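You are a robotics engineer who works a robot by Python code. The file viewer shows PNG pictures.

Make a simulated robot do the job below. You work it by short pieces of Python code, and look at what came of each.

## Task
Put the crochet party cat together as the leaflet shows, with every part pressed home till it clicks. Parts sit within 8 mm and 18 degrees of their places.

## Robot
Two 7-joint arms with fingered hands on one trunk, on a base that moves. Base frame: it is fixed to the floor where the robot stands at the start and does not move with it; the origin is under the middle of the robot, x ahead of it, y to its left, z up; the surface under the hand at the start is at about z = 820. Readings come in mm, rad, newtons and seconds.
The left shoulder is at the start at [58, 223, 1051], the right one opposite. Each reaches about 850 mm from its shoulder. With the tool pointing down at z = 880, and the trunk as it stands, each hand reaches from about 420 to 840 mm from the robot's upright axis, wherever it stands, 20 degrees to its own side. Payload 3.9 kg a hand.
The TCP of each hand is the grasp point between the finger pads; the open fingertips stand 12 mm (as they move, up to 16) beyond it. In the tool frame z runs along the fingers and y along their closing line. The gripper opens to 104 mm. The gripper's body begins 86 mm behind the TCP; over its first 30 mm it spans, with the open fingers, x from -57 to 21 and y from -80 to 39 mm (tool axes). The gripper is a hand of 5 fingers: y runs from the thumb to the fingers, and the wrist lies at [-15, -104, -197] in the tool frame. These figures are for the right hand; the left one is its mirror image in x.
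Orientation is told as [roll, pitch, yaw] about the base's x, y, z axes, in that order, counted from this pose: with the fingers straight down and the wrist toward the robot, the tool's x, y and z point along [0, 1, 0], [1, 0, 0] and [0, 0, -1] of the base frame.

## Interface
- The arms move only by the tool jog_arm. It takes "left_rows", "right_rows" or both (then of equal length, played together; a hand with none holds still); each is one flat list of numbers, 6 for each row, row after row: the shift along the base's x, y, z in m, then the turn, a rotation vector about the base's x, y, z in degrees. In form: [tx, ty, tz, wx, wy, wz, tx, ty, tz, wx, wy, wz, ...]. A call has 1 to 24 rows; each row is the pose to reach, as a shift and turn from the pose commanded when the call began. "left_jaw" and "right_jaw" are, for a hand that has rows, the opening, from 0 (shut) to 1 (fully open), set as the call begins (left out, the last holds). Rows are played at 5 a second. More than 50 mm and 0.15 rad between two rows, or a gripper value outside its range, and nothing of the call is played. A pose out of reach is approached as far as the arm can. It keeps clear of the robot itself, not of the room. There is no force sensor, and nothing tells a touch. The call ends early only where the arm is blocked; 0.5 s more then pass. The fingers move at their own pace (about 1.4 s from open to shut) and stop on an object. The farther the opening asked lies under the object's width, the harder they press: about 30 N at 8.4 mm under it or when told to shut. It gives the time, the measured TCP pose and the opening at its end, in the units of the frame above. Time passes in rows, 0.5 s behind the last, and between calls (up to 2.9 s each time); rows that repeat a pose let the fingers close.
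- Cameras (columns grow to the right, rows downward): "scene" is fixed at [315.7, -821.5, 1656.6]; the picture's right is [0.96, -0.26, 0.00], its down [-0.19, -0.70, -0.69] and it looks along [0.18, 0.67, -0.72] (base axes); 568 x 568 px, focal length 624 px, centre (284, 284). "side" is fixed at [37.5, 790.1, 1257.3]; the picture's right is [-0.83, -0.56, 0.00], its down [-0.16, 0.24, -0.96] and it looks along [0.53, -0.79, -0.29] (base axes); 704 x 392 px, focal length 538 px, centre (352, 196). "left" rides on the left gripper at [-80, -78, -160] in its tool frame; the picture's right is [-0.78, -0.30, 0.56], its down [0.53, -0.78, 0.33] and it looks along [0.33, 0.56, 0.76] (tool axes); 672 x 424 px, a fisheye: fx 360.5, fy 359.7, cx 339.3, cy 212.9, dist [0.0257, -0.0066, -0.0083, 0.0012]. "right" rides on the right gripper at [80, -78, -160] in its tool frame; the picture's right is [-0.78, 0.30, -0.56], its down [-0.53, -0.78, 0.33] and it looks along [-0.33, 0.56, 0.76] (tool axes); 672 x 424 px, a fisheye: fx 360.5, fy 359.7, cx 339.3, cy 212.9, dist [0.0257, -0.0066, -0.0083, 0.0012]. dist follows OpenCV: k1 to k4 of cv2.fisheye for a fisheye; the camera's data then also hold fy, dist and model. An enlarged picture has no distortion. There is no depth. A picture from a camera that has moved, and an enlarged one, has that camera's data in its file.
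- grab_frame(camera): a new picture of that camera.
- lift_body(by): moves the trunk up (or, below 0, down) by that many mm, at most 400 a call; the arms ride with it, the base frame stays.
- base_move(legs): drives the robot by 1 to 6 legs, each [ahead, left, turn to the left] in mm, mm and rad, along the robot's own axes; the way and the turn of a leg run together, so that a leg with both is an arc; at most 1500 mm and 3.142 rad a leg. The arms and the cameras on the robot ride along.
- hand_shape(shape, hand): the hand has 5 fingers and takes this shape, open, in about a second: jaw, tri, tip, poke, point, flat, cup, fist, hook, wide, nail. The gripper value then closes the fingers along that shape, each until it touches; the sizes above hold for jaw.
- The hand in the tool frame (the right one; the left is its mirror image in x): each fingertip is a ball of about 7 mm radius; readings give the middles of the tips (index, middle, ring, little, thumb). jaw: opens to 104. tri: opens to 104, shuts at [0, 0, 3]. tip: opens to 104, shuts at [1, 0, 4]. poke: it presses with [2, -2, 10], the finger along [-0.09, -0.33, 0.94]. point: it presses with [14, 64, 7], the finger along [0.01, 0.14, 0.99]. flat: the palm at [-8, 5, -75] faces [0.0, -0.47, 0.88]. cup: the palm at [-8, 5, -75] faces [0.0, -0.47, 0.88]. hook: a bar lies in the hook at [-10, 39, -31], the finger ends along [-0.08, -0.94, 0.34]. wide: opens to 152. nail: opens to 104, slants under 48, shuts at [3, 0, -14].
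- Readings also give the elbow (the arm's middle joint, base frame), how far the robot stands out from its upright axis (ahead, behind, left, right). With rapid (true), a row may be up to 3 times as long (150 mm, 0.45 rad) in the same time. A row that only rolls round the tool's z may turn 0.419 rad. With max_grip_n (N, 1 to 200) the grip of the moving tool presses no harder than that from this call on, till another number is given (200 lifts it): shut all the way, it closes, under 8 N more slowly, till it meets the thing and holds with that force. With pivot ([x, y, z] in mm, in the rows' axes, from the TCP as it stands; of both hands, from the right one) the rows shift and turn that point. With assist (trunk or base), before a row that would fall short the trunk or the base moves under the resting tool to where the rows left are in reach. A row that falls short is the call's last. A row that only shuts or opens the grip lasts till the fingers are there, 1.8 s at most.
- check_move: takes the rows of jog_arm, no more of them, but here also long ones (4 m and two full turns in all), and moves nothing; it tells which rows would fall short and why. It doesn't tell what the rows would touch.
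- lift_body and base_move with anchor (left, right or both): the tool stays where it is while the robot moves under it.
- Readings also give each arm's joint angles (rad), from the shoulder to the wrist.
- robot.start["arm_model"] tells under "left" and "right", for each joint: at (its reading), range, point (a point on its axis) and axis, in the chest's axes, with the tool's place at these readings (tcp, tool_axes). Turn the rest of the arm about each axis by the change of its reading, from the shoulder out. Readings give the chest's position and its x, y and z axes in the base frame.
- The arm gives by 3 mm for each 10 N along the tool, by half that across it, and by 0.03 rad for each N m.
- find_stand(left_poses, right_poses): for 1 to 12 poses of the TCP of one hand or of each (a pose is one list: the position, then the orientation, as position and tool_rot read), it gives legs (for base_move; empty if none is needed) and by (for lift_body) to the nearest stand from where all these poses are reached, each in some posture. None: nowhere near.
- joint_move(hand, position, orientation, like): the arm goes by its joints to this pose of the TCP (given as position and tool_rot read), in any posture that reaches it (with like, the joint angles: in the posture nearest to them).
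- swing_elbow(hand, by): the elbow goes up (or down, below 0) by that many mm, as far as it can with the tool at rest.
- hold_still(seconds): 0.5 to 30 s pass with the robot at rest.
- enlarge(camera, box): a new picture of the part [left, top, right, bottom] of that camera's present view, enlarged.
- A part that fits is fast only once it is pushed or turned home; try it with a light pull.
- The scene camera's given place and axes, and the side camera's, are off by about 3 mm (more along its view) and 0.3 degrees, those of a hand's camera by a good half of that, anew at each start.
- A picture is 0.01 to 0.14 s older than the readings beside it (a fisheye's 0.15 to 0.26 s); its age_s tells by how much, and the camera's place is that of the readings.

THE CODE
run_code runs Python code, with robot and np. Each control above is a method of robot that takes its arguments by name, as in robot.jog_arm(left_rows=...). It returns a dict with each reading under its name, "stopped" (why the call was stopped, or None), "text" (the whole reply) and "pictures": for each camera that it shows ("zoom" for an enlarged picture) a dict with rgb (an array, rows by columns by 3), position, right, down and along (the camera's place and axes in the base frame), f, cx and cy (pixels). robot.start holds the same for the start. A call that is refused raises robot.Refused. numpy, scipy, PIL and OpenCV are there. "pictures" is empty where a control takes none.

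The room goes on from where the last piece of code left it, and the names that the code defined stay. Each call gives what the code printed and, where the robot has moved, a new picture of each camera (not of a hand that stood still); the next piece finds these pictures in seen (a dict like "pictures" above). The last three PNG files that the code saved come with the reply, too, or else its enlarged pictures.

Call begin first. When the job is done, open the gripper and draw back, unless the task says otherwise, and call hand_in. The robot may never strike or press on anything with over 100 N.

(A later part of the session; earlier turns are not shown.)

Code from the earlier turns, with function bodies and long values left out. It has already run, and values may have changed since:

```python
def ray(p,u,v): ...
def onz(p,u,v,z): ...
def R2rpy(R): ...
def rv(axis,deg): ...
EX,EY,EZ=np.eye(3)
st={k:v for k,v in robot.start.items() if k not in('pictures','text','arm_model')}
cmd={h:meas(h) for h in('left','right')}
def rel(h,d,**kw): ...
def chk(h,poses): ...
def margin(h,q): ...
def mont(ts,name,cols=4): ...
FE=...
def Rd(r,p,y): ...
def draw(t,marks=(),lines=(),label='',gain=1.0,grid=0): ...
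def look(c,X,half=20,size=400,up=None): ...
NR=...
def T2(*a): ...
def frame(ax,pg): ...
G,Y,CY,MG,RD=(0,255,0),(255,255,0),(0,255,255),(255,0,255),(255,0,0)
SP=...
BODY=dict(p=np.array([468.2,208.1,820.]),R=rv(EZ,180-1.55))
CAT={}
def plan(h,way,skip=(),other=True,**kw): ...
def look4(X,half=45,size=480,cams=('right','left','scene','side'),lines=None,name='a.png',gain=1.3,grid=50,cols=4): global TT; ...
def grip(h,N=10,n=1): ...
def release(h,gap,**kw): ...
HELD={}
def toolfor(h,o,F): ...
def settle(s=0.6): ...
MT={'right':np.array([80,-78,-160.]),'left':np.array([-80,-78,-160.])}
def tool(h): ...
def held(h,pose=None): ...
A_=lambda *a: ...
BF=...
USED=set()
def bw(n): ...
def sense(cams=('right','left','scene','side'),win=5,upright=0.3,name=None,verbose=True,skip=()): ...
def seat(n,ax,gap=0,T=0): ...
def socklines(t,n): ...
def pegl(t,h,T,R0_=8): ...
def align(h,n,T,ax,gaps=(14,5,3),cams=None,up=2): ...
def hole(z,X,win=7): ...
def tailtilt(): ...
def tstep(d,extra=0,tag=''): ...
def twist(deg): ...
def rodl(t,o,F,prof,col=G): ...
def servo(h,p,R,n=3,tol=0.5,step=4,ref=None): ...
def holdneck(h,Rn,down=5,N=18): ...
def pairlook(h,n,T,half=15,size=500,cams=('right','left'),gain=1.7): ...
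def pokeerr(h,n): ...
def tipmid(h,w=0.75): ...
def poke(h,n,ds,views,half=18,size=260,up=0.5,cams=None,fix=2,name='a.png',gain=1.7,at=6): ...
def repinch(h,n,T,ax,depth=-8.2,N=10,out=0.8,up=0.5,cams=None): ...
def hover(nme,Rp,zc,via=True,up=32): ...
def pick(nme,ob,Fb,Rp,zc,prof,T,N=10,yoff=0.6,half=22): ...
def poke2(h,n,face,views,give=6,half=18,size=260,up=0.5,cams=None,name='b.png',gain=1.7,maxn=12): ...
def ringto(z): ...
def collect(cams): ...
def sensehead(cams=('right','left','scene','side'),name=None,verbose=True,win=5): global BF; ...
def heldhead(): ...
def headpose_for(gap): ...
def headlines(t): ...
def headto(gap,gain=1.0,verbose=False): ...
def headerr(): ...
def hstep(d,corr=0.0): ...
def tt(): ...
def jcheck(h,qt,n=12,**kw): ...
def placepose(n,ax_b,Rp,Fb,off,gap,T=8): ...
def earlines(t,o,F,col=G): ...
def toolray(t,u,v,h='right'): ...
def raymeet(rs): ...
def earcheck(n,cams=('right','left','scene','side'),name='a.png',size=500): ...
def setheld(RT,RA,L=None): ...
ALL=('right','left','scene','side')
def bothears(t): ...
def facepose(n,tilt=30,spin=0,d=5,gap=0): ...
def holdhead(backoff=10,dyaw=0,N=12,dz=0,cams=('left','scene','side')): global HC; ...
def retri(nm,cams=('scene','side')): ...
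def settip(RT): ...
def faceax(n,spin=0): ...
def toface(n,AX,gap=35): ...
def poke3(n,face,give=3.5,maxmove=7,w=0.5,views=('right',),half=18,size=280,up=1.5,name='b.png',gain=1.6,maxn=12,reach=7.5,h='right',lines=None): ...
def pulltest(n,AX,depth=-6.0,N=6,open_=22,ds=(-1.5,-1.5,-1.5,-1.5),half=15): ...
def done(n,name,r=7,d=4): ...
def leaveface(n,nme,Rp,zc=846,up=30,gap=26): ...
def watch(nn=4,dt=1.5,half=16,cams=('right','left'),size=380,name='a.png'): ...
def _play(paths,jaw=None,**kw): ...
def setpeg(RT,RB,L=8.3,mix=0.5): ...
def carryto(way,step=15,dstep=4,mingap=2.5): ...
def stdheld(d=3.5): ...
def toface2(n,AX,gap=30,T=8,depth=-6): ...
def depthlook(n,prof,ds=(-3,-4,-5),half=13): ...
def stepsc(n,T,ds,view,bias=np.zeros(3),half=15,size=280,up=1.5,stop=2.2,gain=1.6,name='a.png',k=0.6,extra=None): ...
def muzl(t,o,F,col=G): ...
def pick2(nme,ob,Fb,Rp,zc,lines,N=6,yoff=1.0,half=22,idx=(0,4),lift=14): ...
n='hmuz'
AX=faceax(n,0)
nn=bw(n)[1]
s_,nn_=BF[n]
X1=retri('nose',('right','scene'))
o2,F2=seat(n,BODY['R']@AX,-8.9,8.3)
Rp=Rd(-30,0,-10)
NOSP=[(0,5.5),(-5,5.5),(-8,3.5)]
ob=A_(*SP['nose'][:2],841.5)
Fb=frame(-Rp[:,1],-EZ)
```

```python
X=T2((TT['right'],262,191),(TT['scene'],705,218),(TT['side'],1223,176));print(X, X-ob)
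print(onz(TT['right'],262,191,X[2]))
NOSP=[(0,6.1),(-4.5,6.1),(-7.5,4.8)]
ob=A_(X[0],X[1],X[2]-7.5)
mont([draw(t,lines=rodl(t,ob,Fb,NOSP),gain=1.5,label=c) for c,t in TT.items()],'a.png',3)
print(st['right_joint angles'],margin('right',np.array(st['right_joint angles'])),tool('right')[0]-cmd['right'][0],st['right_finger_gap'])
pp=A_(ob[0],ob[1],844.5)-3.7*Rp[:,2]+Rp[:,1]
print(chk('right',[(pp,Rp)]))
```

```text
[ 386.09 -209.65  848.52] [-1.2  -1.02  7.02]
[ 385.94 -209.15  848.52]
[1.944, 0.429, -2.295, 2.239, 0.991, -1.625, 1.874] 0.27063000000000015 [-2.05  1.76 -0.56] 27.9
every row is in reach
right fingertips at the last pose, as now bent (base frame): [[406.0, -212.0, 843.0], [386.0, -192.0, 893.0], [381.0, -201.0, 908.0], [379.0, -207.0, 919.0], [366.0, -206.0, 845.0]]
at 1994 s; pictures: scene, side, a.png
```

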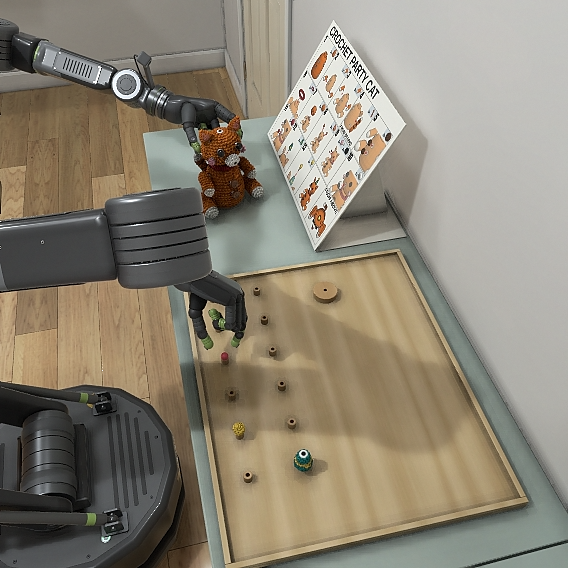

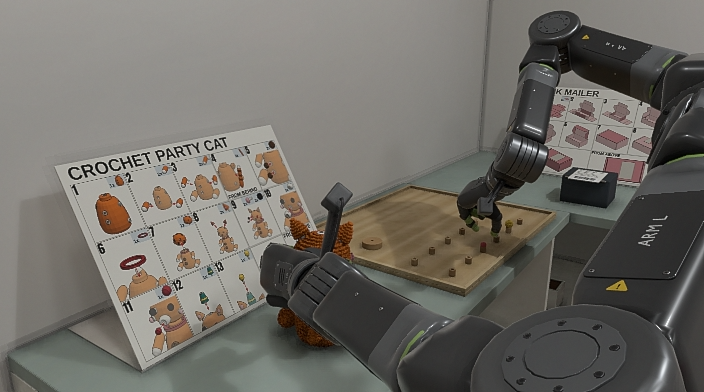

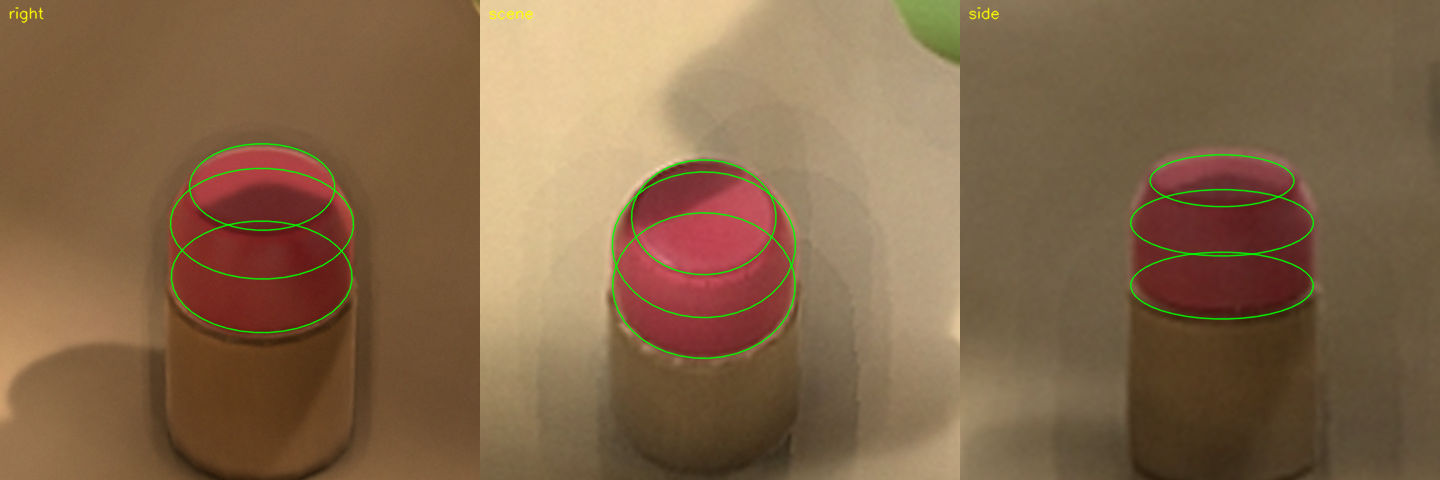

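```python
ob=A_(386.0,-209.3,841.0)
pick('nose',ob,Fb,Rp,844.2,NOSP,8,N=6,yoff=1)
print(HELD['right'])
```

```text
final err [-0.61  0.04  0.53]
right gap 8.4 [[1.0, 10.3, 4.5], [-7.7, -4.9, -54.3], [-25.1, -5.4, -61.5], [-36.1, -6.9, -68.6], [0.0, -13.1, 1.8]]
right gap 8.4 [[1.0, 10.3, 4.5], [-8.5, -1.3, -58.9], [-25.8, -3.9, -64.9], [-37.1, -6.3, -70.2], [0.0, -13.1, 1.8]]
7.8 [[1.6, 9.1, 4.0], [-8.5, -1.3, -58.9], [-25.8, -3.9, -64.9], [-37.1, -6.3, -70.2], [0.0, -13.1, 1.8]]
(array([ 1.69, -0.43,  6.76]), array([[-0.  ,  0.5 , -0.87],
       [-1.  ,  0.  ,  0.  ],
       [ 0.  ,  0.87,  0.5 ]]))
at 2008 s; pictures: scene, right, side, b.png, a.png
```

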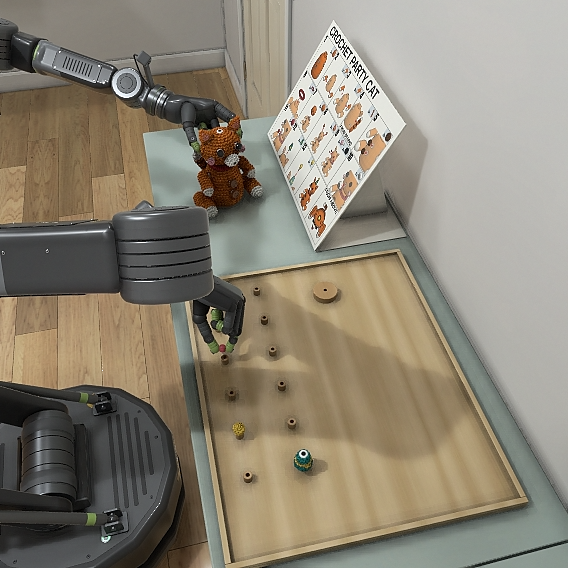

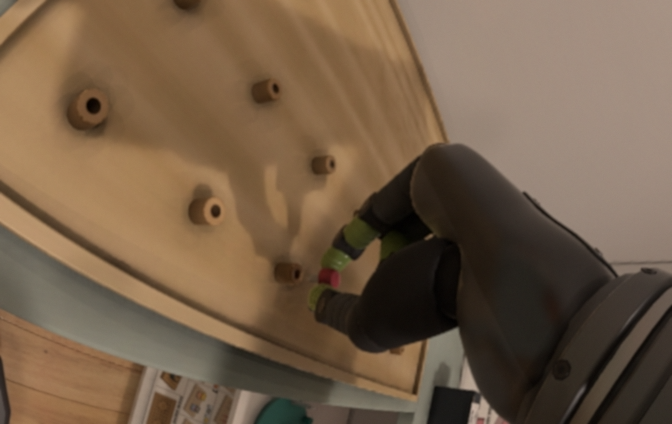

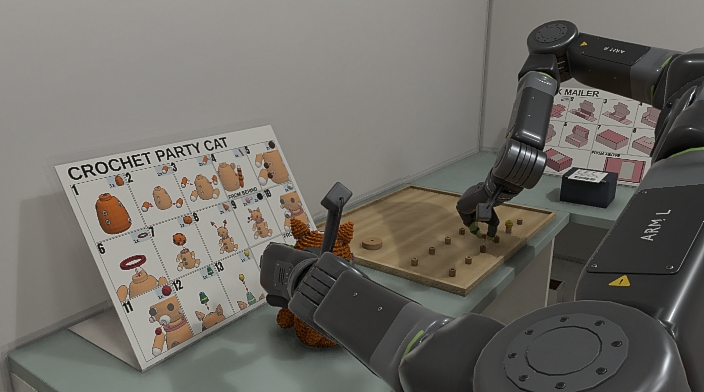

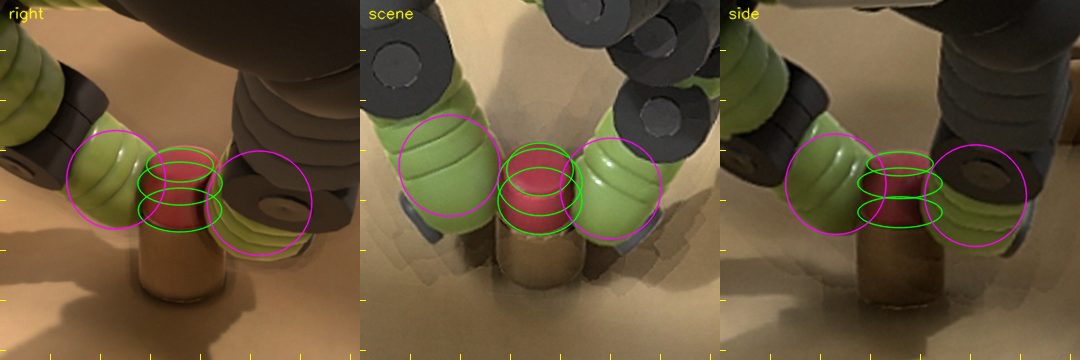

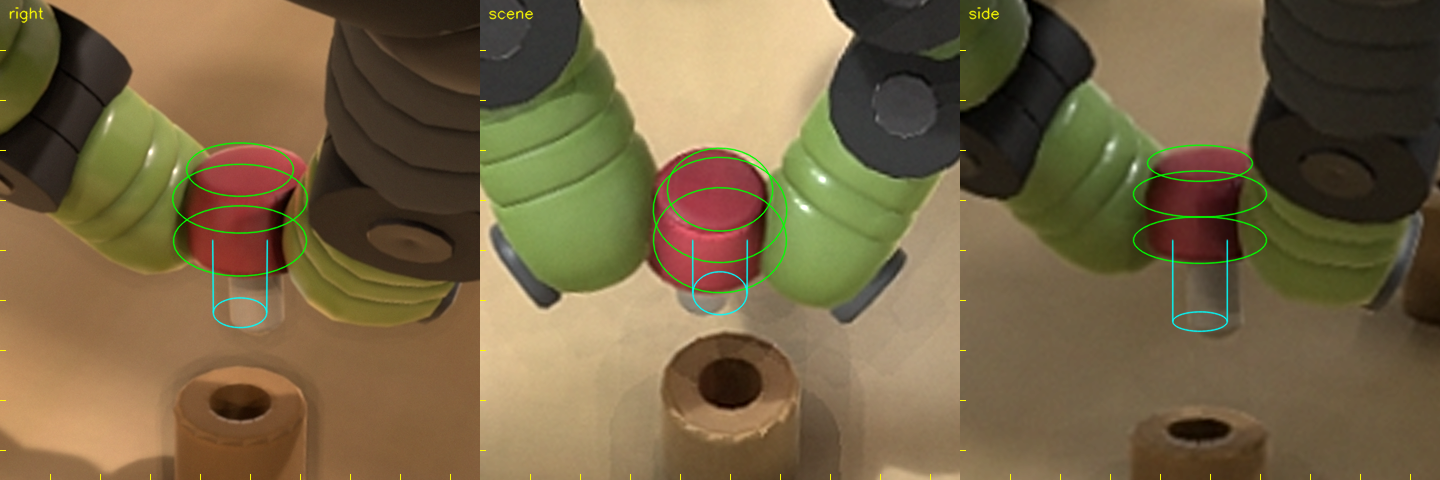

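```python
settip([toolray(TT['right'],256,319),toolray(TT['scene'],225,294),toolray(TT['side'],254,325)])
n='nose';AX=faceax(n,0);way=toface2(n,AX)
carryto(way);settle();sense(cams=ALL,upright=1.5)
o2,F2=held('right');look4(o2,half=16,size=400,gain=1.6,cams=ALL,lines=lambda t:rodl(t,o2,F2,NOSP)+pegl(t,'right',8,8));
```

```text
tip [ 5.68 -1.91 13.89] was [ 5.65 -0.43 13.71] [0.18 0.11 0.09]
[508.94 132.91 936.05] [68.27  0.21 20.6 ]
right [ 399.   -206.88  903.74] ik True mg 0.31 [(48.0, 'tray', 't0'), (48.6, 'rim', 't4'), (54.0, 'table', 't0'), (129.4, 'pom', 't0')]
right [465. -40. 940.] ik True mg 0.31 [(70.3, 'tray', 't0'), (74.6, 'rim', 't4'), (76.3, 'table', 't0'), (158.3, 'pom', 't4')]
right [524.6   91.19 929.79] ik True mg 0.50 [(58.8, 'leaflet', 'palm'), (72.5, 'rim', 'palm'), (76.2, 'cat_muz', 't0'), (79.5, 'table', 'f3')]
right [508.94 132.91 936.05] ik True mg 0.79 [(31.5, 'cat_muz', 't0'), (47.9, 'cat_eyeL', 't0'), (49.2, 'cat_head', 't0'), (50.0, 'cat_eyeR', 't4')]
right [496.42 166.28 941.06] ik True mg 0.73 [(-2.9, 'cat_muz', 't0'), (13.3, 'cat_head', 't0'), (16.2, 'cat_eyeL', 't0'), (18.0, 'cat_eyeR', 't4')]
every row is in reach
7.7 [1.6, 9.1, 4.0] [1.6, -13.3, 3.1]
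7.7 [1.6, 9.1, 4.0] [1.6, -13.3, 3.1]
7.4 [1.6, 9.1, 4.0] [0.3, -13.6, 3.3]
7.0 [1.6, 9.1, 4.0] [1.4, -13.2, 2.4]
seen right:headtop right:nose left:headtop scene:headtop +1 static
body [473.58 220.9  821.14] rpy [  0.01   0.82 -69.15] moved [-0.72  1.15  0.85  0.77  0.28  0.28] {'right': [-0.18, 0.16, -1.83], 'left': [-0.63, 1.93, -1.24]}
at 2018 s; pictures: scene, right, side, z.png, a.png
```

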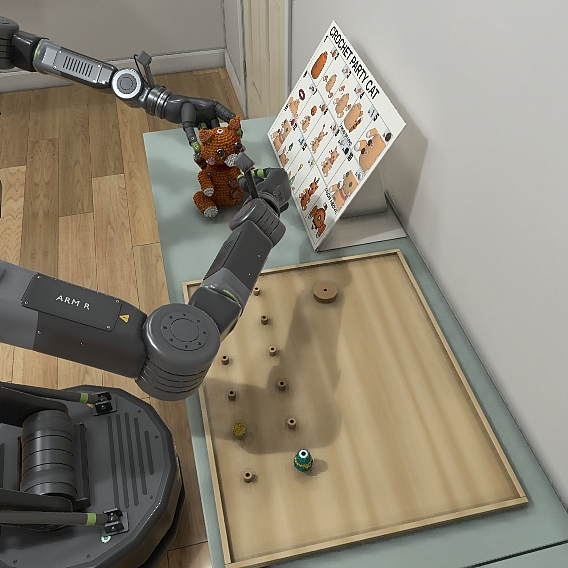

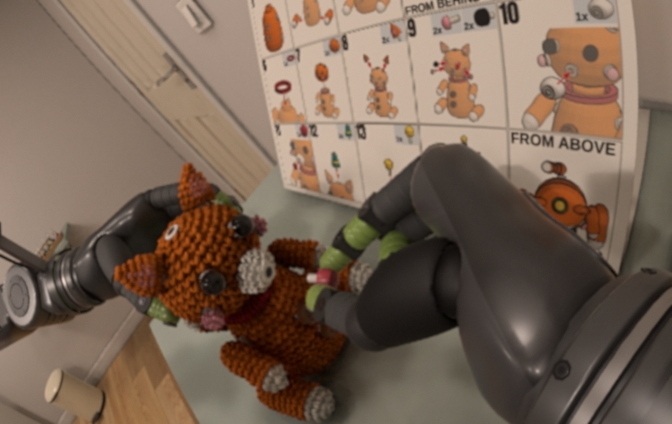

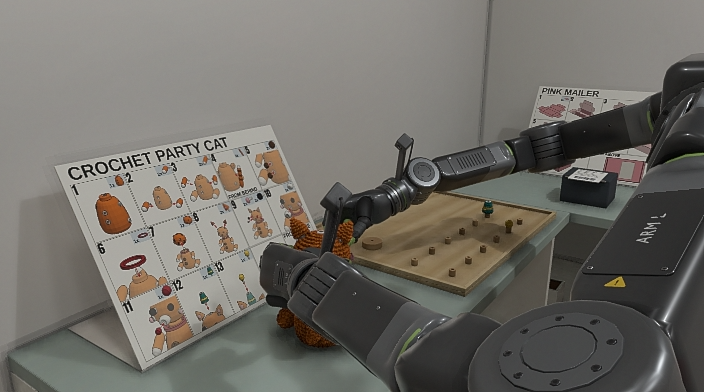

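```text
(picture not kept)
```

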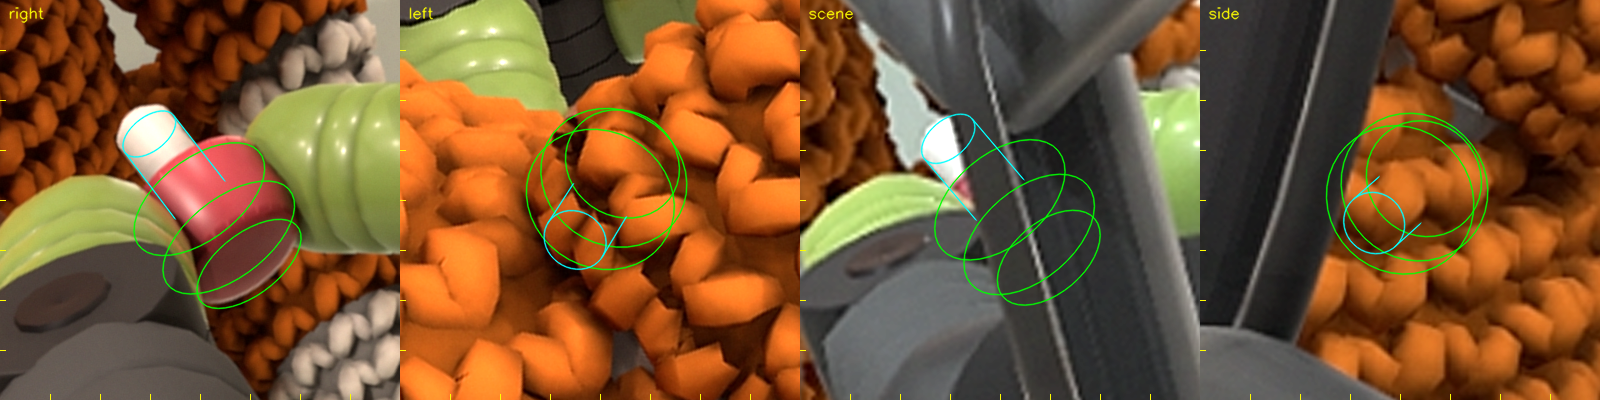

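```python
sense(cams=ALL,upright=1.5,skip=('nose',))
t=look('right',bw('nose')[0],14,400,EZ);hh=hole(t,bw('nose')[0],5);print(hh)
RA1=ray(t,hh[0],hh[1]);HT1=bw('headtop')[0].copy()
mont([draw(t,lines=socklines(t,'nose'),marks=[(hh[:2],G)],gain=1.5)],'a.png',1)
for sp in (-45,45):
    p,R=toolfor('right',*seat(n,BODY['R']@faceax(n,sp),28,8));print(sp,np.degrees(R2rpy(R)),'cam',p+R@MT['right']);plan('right',[(p,R)])
```

```text
seen right:headtop left:headtop scene:headtop +1 static
body [474.42 219.08 820.89] rpy [ -0.     0.04 -69.15] moved [ 0.84 -1.82 -0.24 -0.74 -0.26 -0.  ] {'right': [-0.1, -0.54, -1.77], 'left': [-0.57, 2.25, -1.46]}
(np.float64(197.66686355581808), np.float64(210.0224453632605), np.float64(5.860114127655969), np.float64(3.6082425389448307))
-45 [ 71.51 -44.23  12.95] cam [394.84 -22.09 973.98]
right [507.04 133.4  937.66] ik True mg 0.48 [(0.6, 'rim', 'fore'), (14.3, 'tray', 'fore'), (17.1, 'table', 'fore'), (29.8, 'cat_muz', 't0')]
every row is in reach
45 [71.6  44.65 28.87] cam [ 599.81   40.01 1079.72]
right [509.48 134.74 934.97] ik True mg 0.56 [(29.6, 'cat_muz', 't0'), (46.0, 'cat_eyeR', 't4'), (46.6, 'cat_btnU', 't0'), (47.8, 'cat_eyeL', 't0')]
every row is in reach
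at 2018 s; pictures: scene, side, z.png, a.png
```

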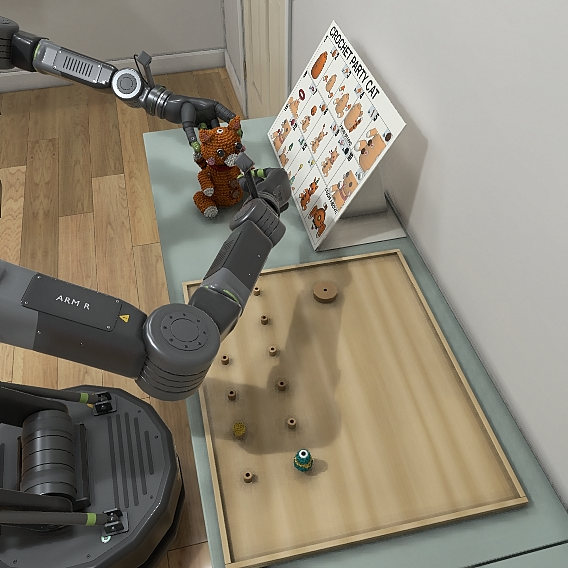

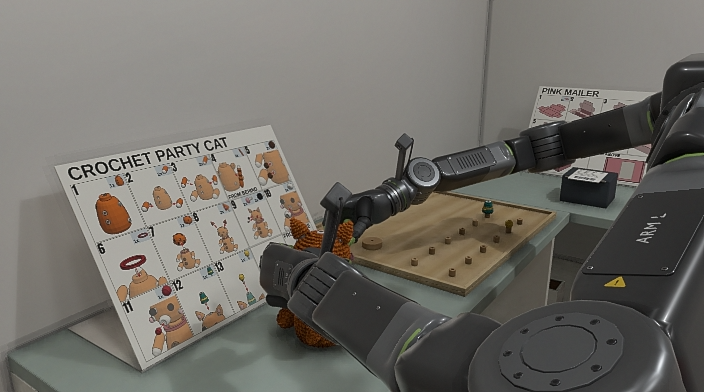

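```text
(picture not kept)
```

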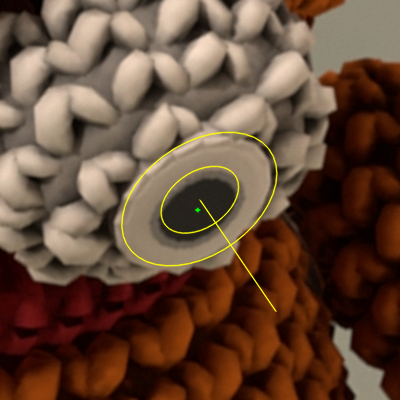

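```python
RA1=ray(t,198.5,206)   # centre of the ring at the mouth
p,R=toolfor('right',*seat(n,BODY['R']@faceax(n,45),28,8))
carryto([(p,R)],step=10,dstep=3);settle();sense(cams=ALL,upright=1.5,skip=('nose',))
print('headtop',bw('headtop')[0],HT1)
look4(bw('nose')[0],half=14,size=400,gain=1.5,cams=('right','scene'),lines=lambda t:socklines(t,'nose'))
print({c:hole(TT[c],bw('nose')[0],5) for c in TT})
o2,F2=held('right');mont([draw(t_,gain=1.5,lines=rodl(t_,o2,F2,NOSP)+pegl(t_,'right',8,8),label=c) for c in ('right','scene') for t_ in [look(c,o2,16,400,EZ)]],'b.png',2)
```

```text
8.6 [1.6, 9.1, 4.0] [-0.1, -12.5, 1.7]
seen right:headtop left:headtop scene:headtop +1 static
body [474.52 218.95 821.  ] rpy [ -0.     0.   -69.15] moved [ 0.1  -0.13  0.11 -0.03 -0.01  0.  ] {'right': [0.21, 0.12, -1.74], 'left': [-0.67, 2.17, -1.32]}
headtop [474.53 218.94 988.33] [474.47 218.98 988.22]
{'right': (np.float64(210.1647995283019), np.float64(202.72995283018867), np.float64(5.860505187319731), np.float64(3.6147922775165635)), 'scene': (np.float64(198.40655591812518), np.float64(211.53648768911302), np.float64(5.9704525708155085), np.float64(3.5288090602326894))}
at 2022 s; pictures: scene, right, side, z.png, a.png, b.png
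```

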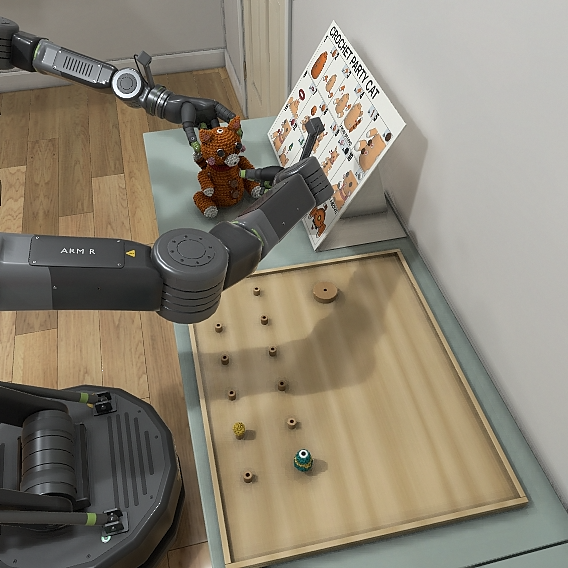

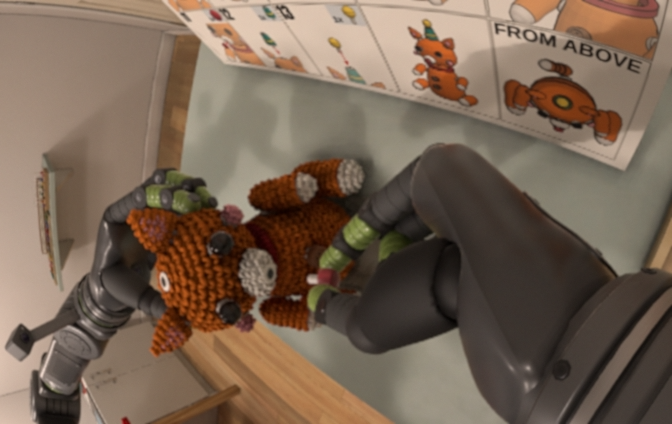

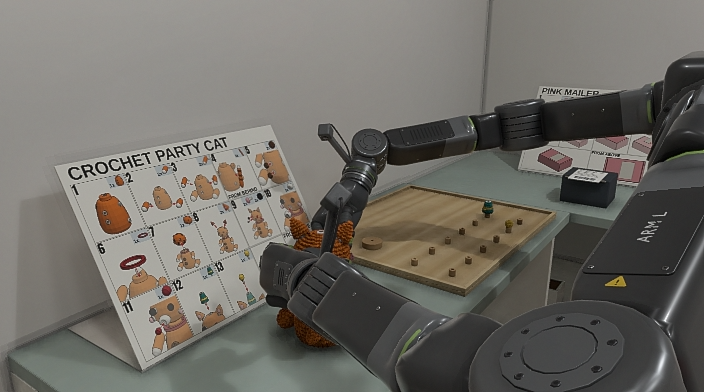

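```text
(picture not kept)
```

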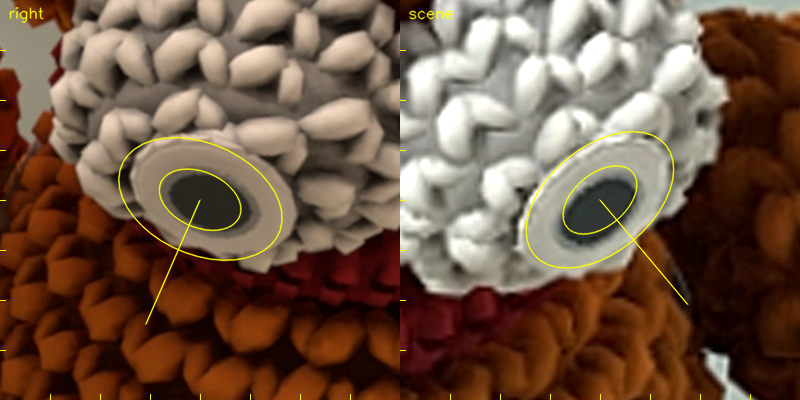

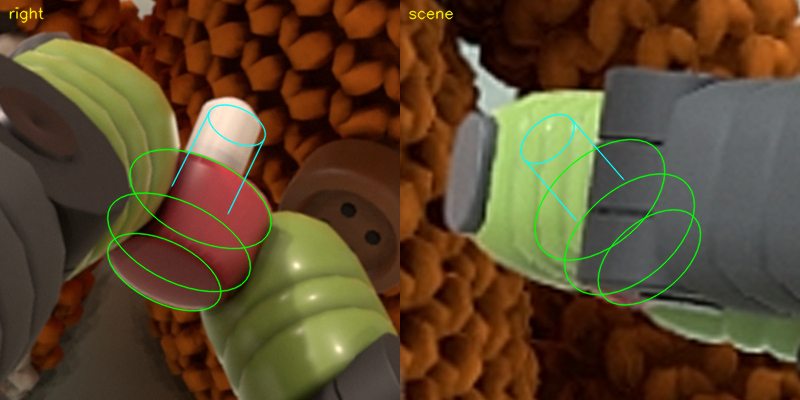

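```python
X,e=raymeet([RA1,ray(TT['right'],212,201),ray(TT['scene'],198,207)]);xb=BODY['R'].T@(X-BODY['p']);print(X,e,xb)
# take the sideways part as yaw of the cat, the rest as the socket's place
dy=np.degrees(np.arctan2(xb[1],xb[0]));BODY['R']=BODY['R']@rv(EZ,dy);xb=BODY['R'].T@(X-BODY['p']);print(dy,xb)
BF['nose']=(xb,BF['nose'][1])
t_=look('right',held('right')[0],16,400,EZ);o_,d_=toolray(t_,229,122);ho,hF=HELD['right'];tp=ho+8*hF[:,1];tp2=o_+d_*((tp-o_)@d_);print(tp,tp2);HELD['right']=(tp2-8*hF[:,1],hF)
AX=faceax(n,45)
align('right',n,8.3,AX,gaps=(15,6,2.5),cams=ALL,up=1.5)
pairlook('right',n,8.3,cams=('right','scene','side'))
```

```text
[491.84 174.69 939.74] [0.16 0.32 0.19] [ 47.52   0.43 118.75]
0.5134388022890655 [ 47.52  -0.   118.75]
[ 5.68 -1.91 13.89] [ 5.38 -2.53 14.04]
gap 15.18 lateral [-0.48 -0.17 -0.08] angle 0.3 ax in body [ 0.1  -0.71  0.7 ]
gap 5.72 lateral [ 0.02 -0.06  0.44] angle 0.2 ax in body [ 0.1  -0.71  0.7 ]
gap 2.89 lateral [ 0.18 -0.04  0.71] angle 0.2 ax in body [ 0.1  -0.71  0.7 ]
at 2026 s; pictures: scene, right, side, z.png, a.png
```

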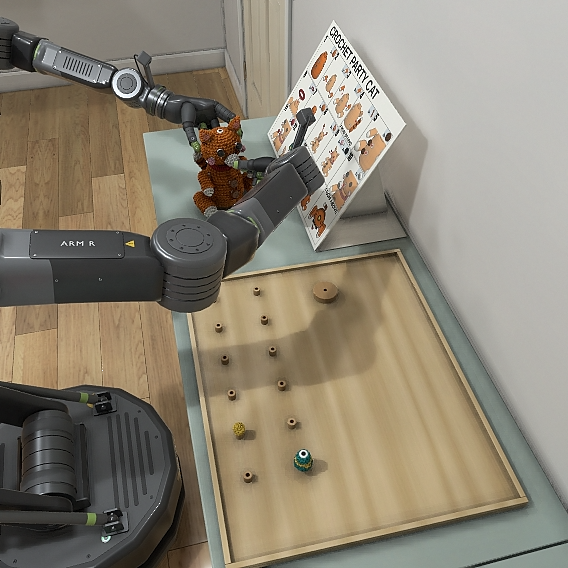

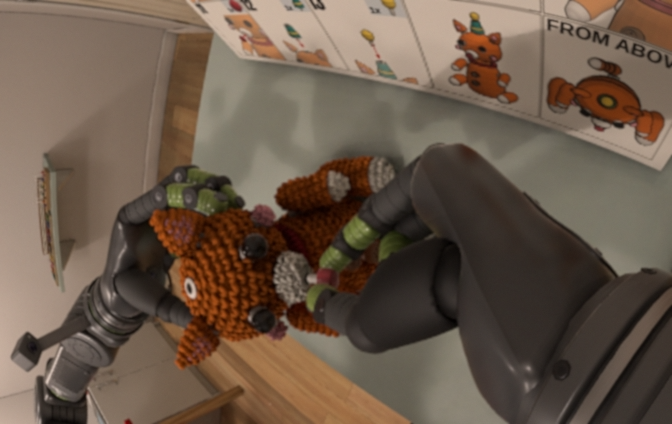

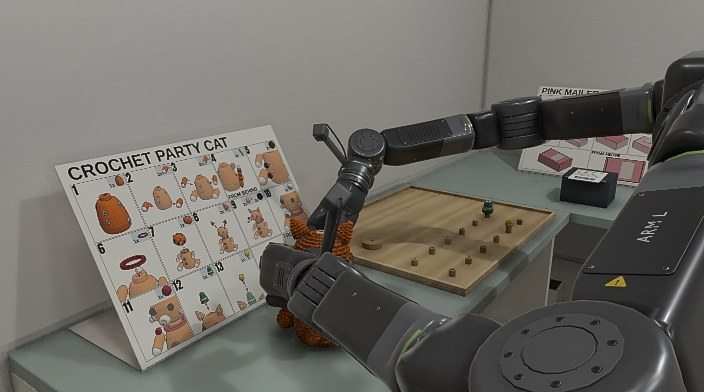

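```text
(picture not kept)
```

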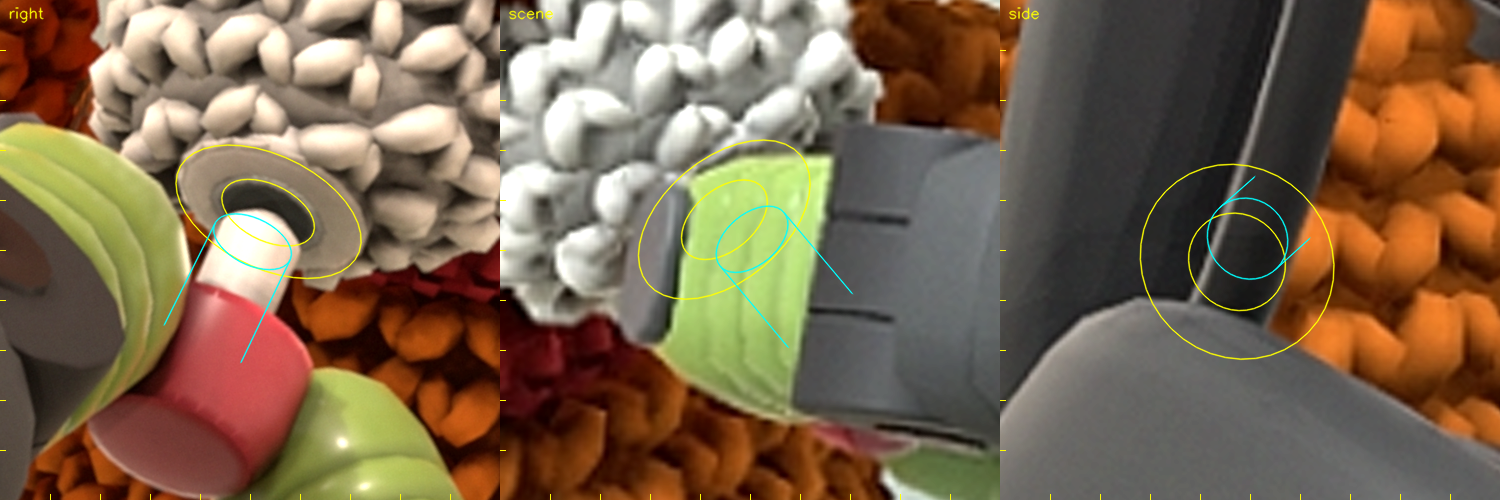

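```python
stepsc(n,8.3,[1.5,1.5,1.5,1.5,1.5,1.5],('right',),size=300)
print(st['right_fingertips'])
```

```text
cmd 1.4 gap 1.44 socket moved 0.00 hand lag 0.05 lat [-0.29 -0.09 -0.15] grip 8.1
cmd -0.1 gap 1.00 socket moved -0.05 hand lag 1.15 lat [ 0.36  0.14 -0.01] grip 8.1
cmd -1.6 gap -1.11 socket moved 0.01 hand lag 0.48 lat [-0.26 -0.05 -0.35] grip 8.1
cmd -3.1 gap -1.39 socket moved 0.66 hand lag 1.03 lat [-0.   -0.05  0.35] grip 7.3
cmd -4.6 gap -3.70 socket moved 0.18 hand lag 0.71 lat [-0.02  0.03 -0.23] grip 7.2
cmd -6.1 gap -5.61 socket moved 0.18 hand lag 0.31 lat [ 0.11  0.17 -0.82] grip 7.2
[[1.6, 9.1, 4.0], [-8.5, -1.3, -58.9], [-25.6, -4.3, -65.4], [-37.3, -4.9, -71.5], [0.9, -14.3, 3.4]]
at 2033 s; pictures: scene, right, side, z.png, a.png
```

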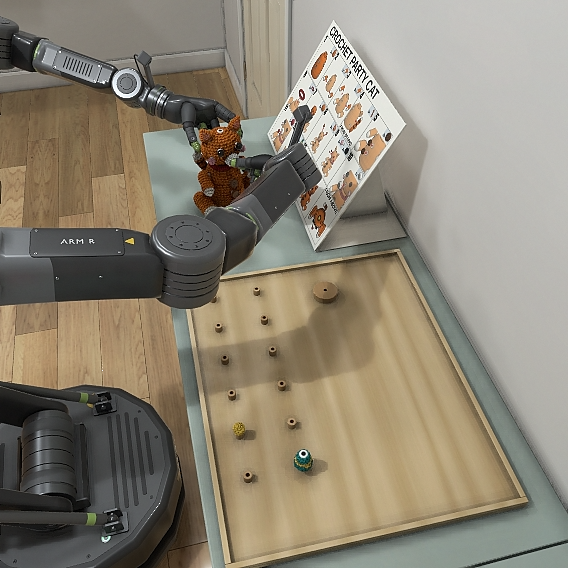

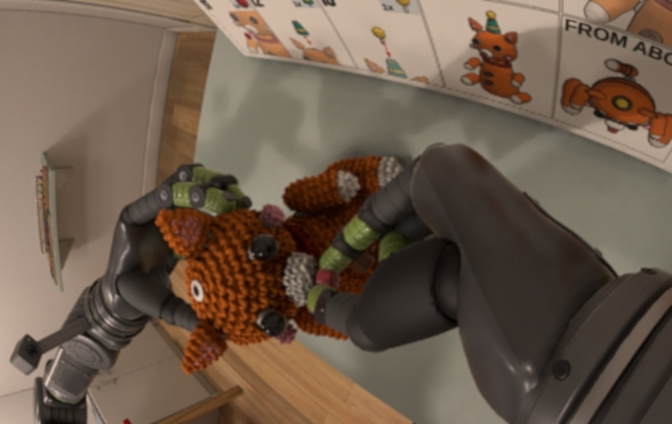

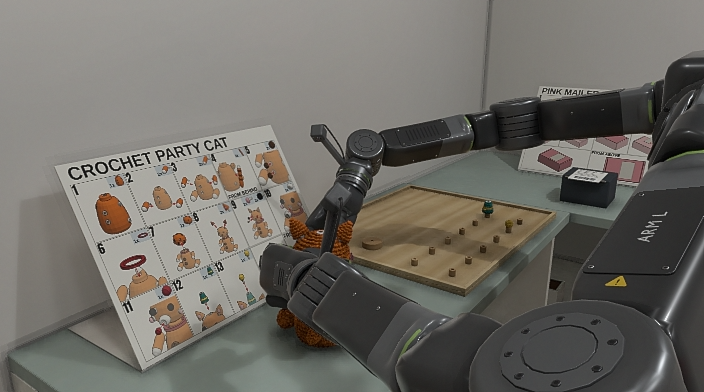

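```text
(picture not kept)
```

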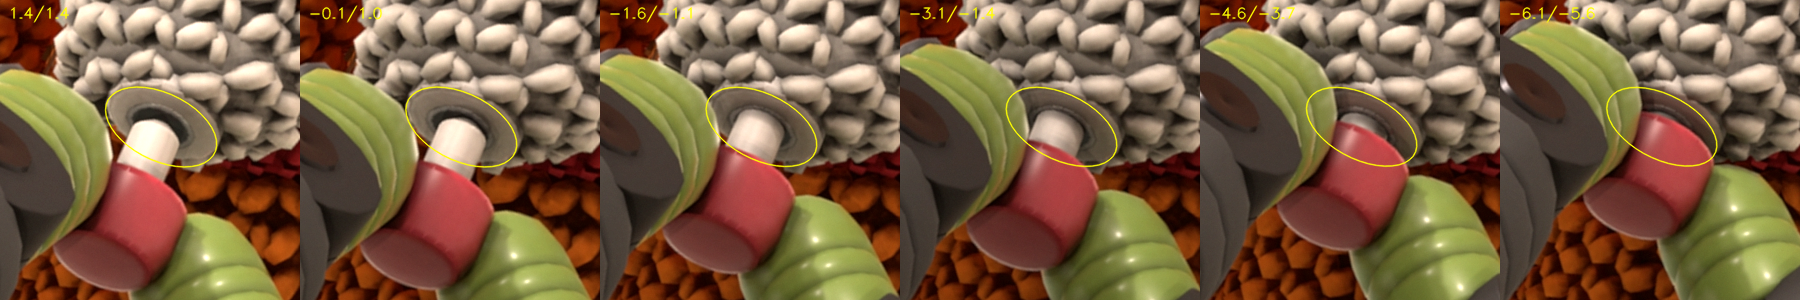

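```python
stepsc(n,8.3,[1.5,1.5,1.5,1.2],('right',),size=380)
print(st['right_fingertips'])
```

```text
cmd -7.1 gap -6.78 socket moved 0.58 hand lag -0.25 lat [0.35 0.03 0.7 ] grip 7.9
cmd -8.6 gap -6.87 socket moved 0.71 hand lag 1.04 lat [0.51 0.01 1.21] grip 8.0
cmd -10.1 gap -7.09 socket moved 1.79 hand lag 1.23 lat [ 0.45 -0.03  1.37] grip 8.6
cmd -11.3 gap -7.70 socket moved 1.97 hand lag 1.64 lat [ 0.23 -0.06  1.01] grip 8.6
[[1.7, 9.2, 4.1], [-8.5, -1.3, -58.9], [-25.6, -4.3, -65.4], [-37.3, -4.9, -71.5], [1.1, -14.9, 3.3]]
at 2038 s; pictures: scene, right, side, z.png, a.png
```

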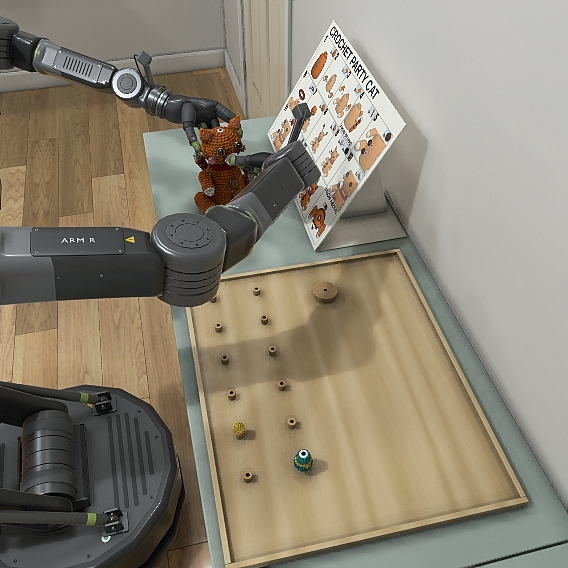

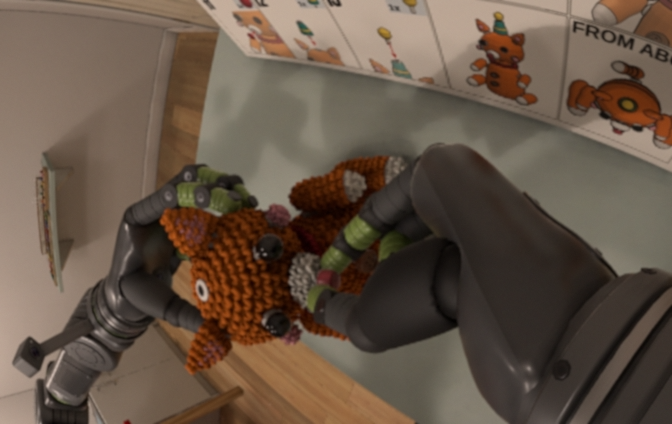

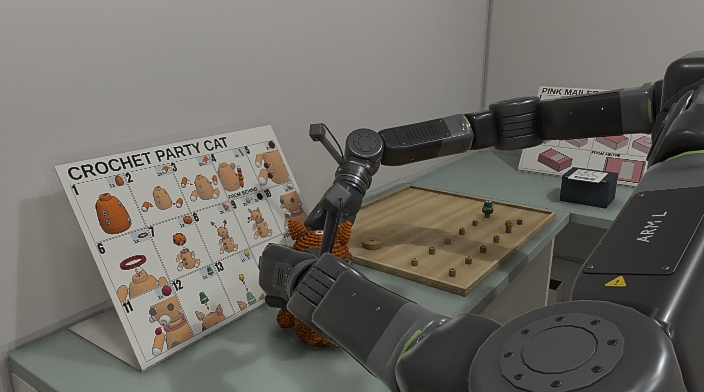

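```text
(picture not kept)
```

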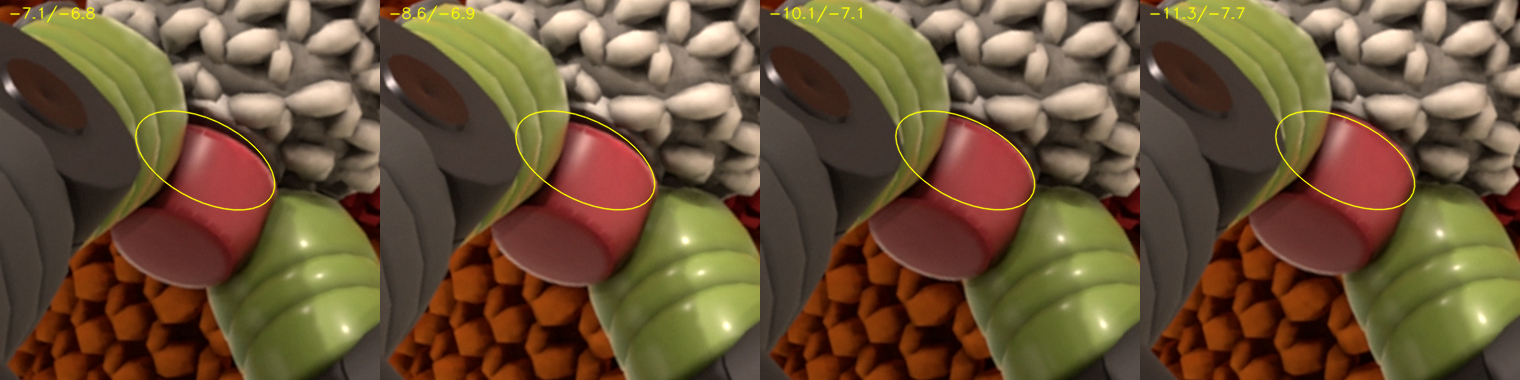

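```python
nn=bw(n)[1];rel('right',nn*2.5,step=2);settle(0.5);release('right',19);rel('right',nn*21,step=4);settle();sense(cams=ALL,upright=1.5,skip=(n,))
def nosel(t):
    o2,F2=seat(n,BODY['R']@AX,-8,8);return rodl(t,o2,F2,NOSP)
look4(bw(n)[0]+bw(n)[1]*4,half=14,size=420,gain=1.6,cams=('right','scene'),lines=nosel,name='a.png')
grip('right',8)
poke3(n,8.0,lines=nosel)
```

```text
seen right:headtop left:headtop scene:headtop +1 static
body [474.59 219.17 820.54] rpy [  0.03   0.03 -68.96] moved [-0.74 -2.65  0.09  0.05 -0.02  0.  ] {'right': [0.69, 0.23, -1.3], 'left': [-0.29, 1.49, -2.19]}
right gap 0.1 [[2.3, 3.3, 3.9], [-8.4, -3.3, -54.7], [-25.3, -5.8, -62.7], [-35.7, -7.9, -68.3], [-0.4, -6.3, 2.8]]
tips out 15.6 lat 0.7 give -0.2 socket moved -0.1 left hand -0.1
tips out 14.9 lat 0.3 give 0.7 socket moved 0.4 left hand 0.1
tips out 14.4 lat 0.4 give 2.0 socket moved 0.7 left hand 0.2
tips out 13.6 lat 0.4 give 3.0 socket moved 1.6 left hand 0.2
tips out 14.2 lat 1.3 give 4.2 socket moved 1.9 left hand 1.1
at 2058 s; pictures: scene, right, side, a.png, b.png, z.png
```

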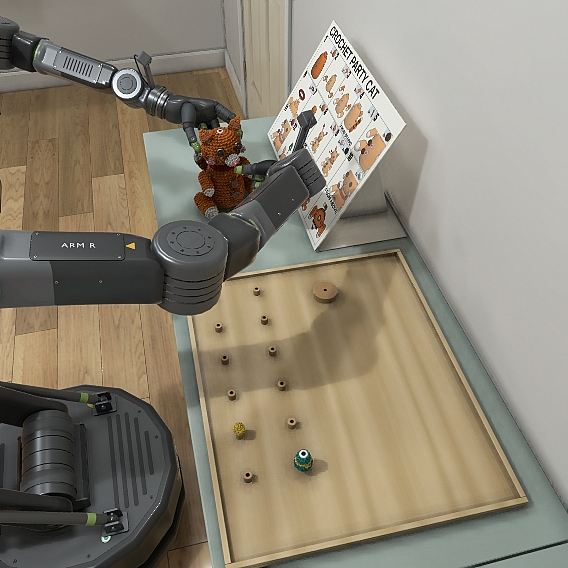

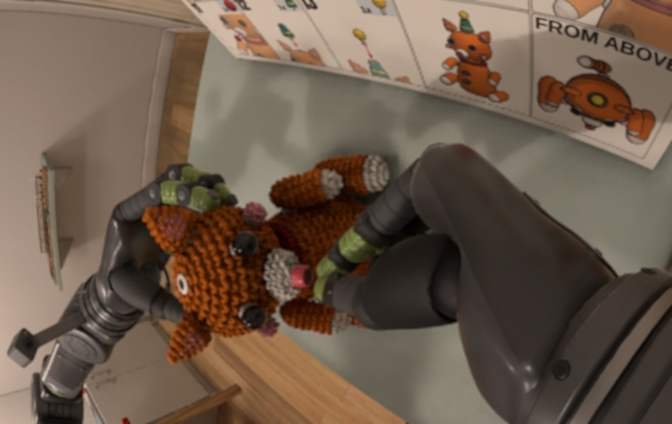

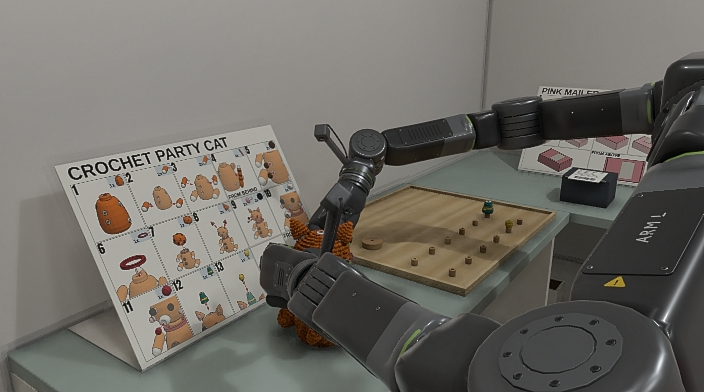

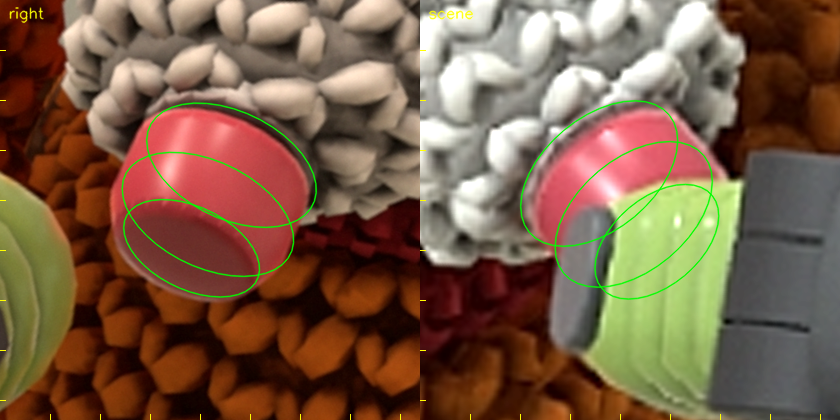

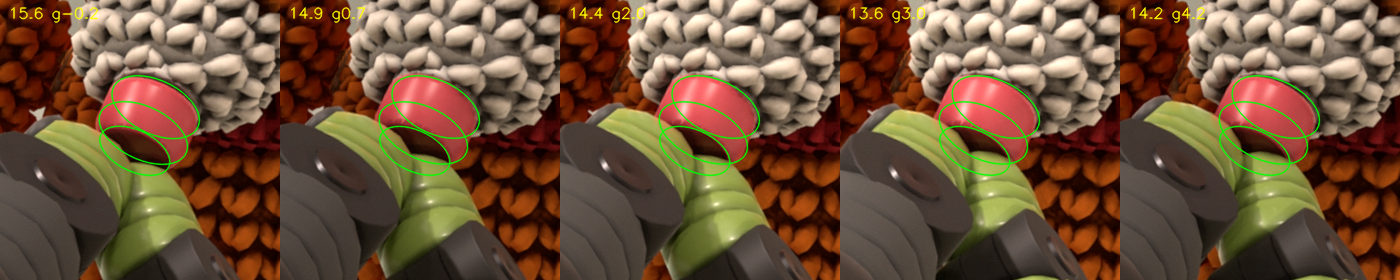

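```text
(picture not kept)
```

```python
stdheld(3.0);pulltest(n,AX,depth=-7.0,N=6,open_=22)
```

```text
final err [-0.24  0.41 -0.17]
right gap 7.4 [[1.6, 10.2, 4.8], [-9.1, -4.1, -51.5], [-25.2, -6.3, -60.9], [-36.2, -7.0, -66.1], [-0.2, -13.8, 3.1]]
right gap 9.6 [[0.7, 9.3, 3.7], [-7.3, -2.7, -55.1], [-24.9, -4.6, -62.8], [-36.4, -7.3, -67.7], [0.3, -13.6, 2.8]]
cmd -6.1 gap -6.29 socket moved -0.11 hand lag -0.06 grip 8.8
cmd -4.6 gap -6.50 socket moved -0.60 hand lag -1.28 grip 8.8
cmd -3.1 gap -6.06 socket moved -1.13 hand lag -1.81 grip 8.7
cmd -1.6 gap -3.72 socket moved -0.68 hand lag -1.42 grip 10.2
cmd -0.1 gap -0.91 socket moved -0.57 hand lag -0.22 grip 9.6
at 2074 s; pictures: scene, right, side, z.png, a.png
```

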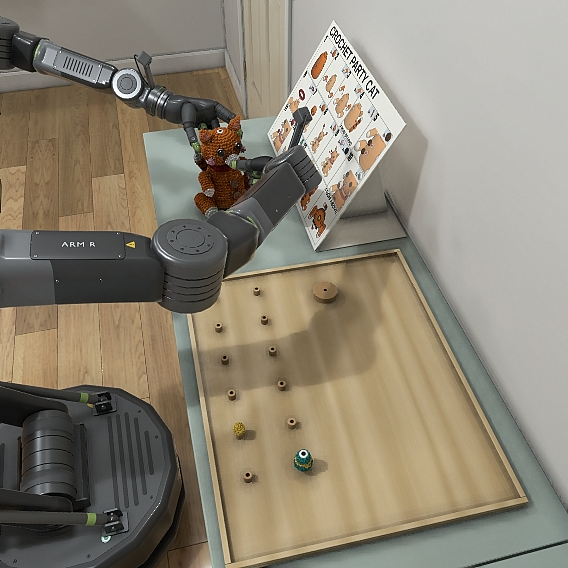

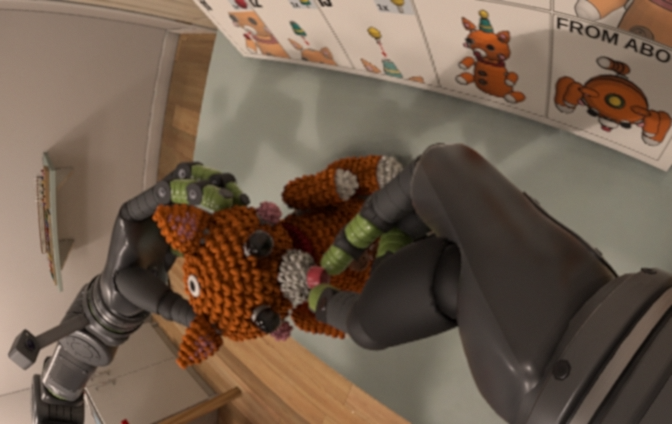

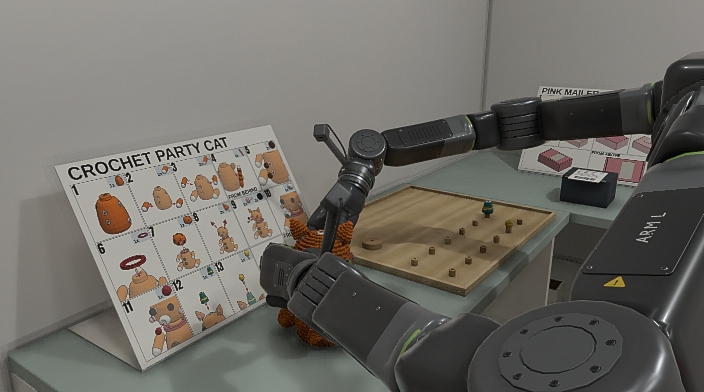

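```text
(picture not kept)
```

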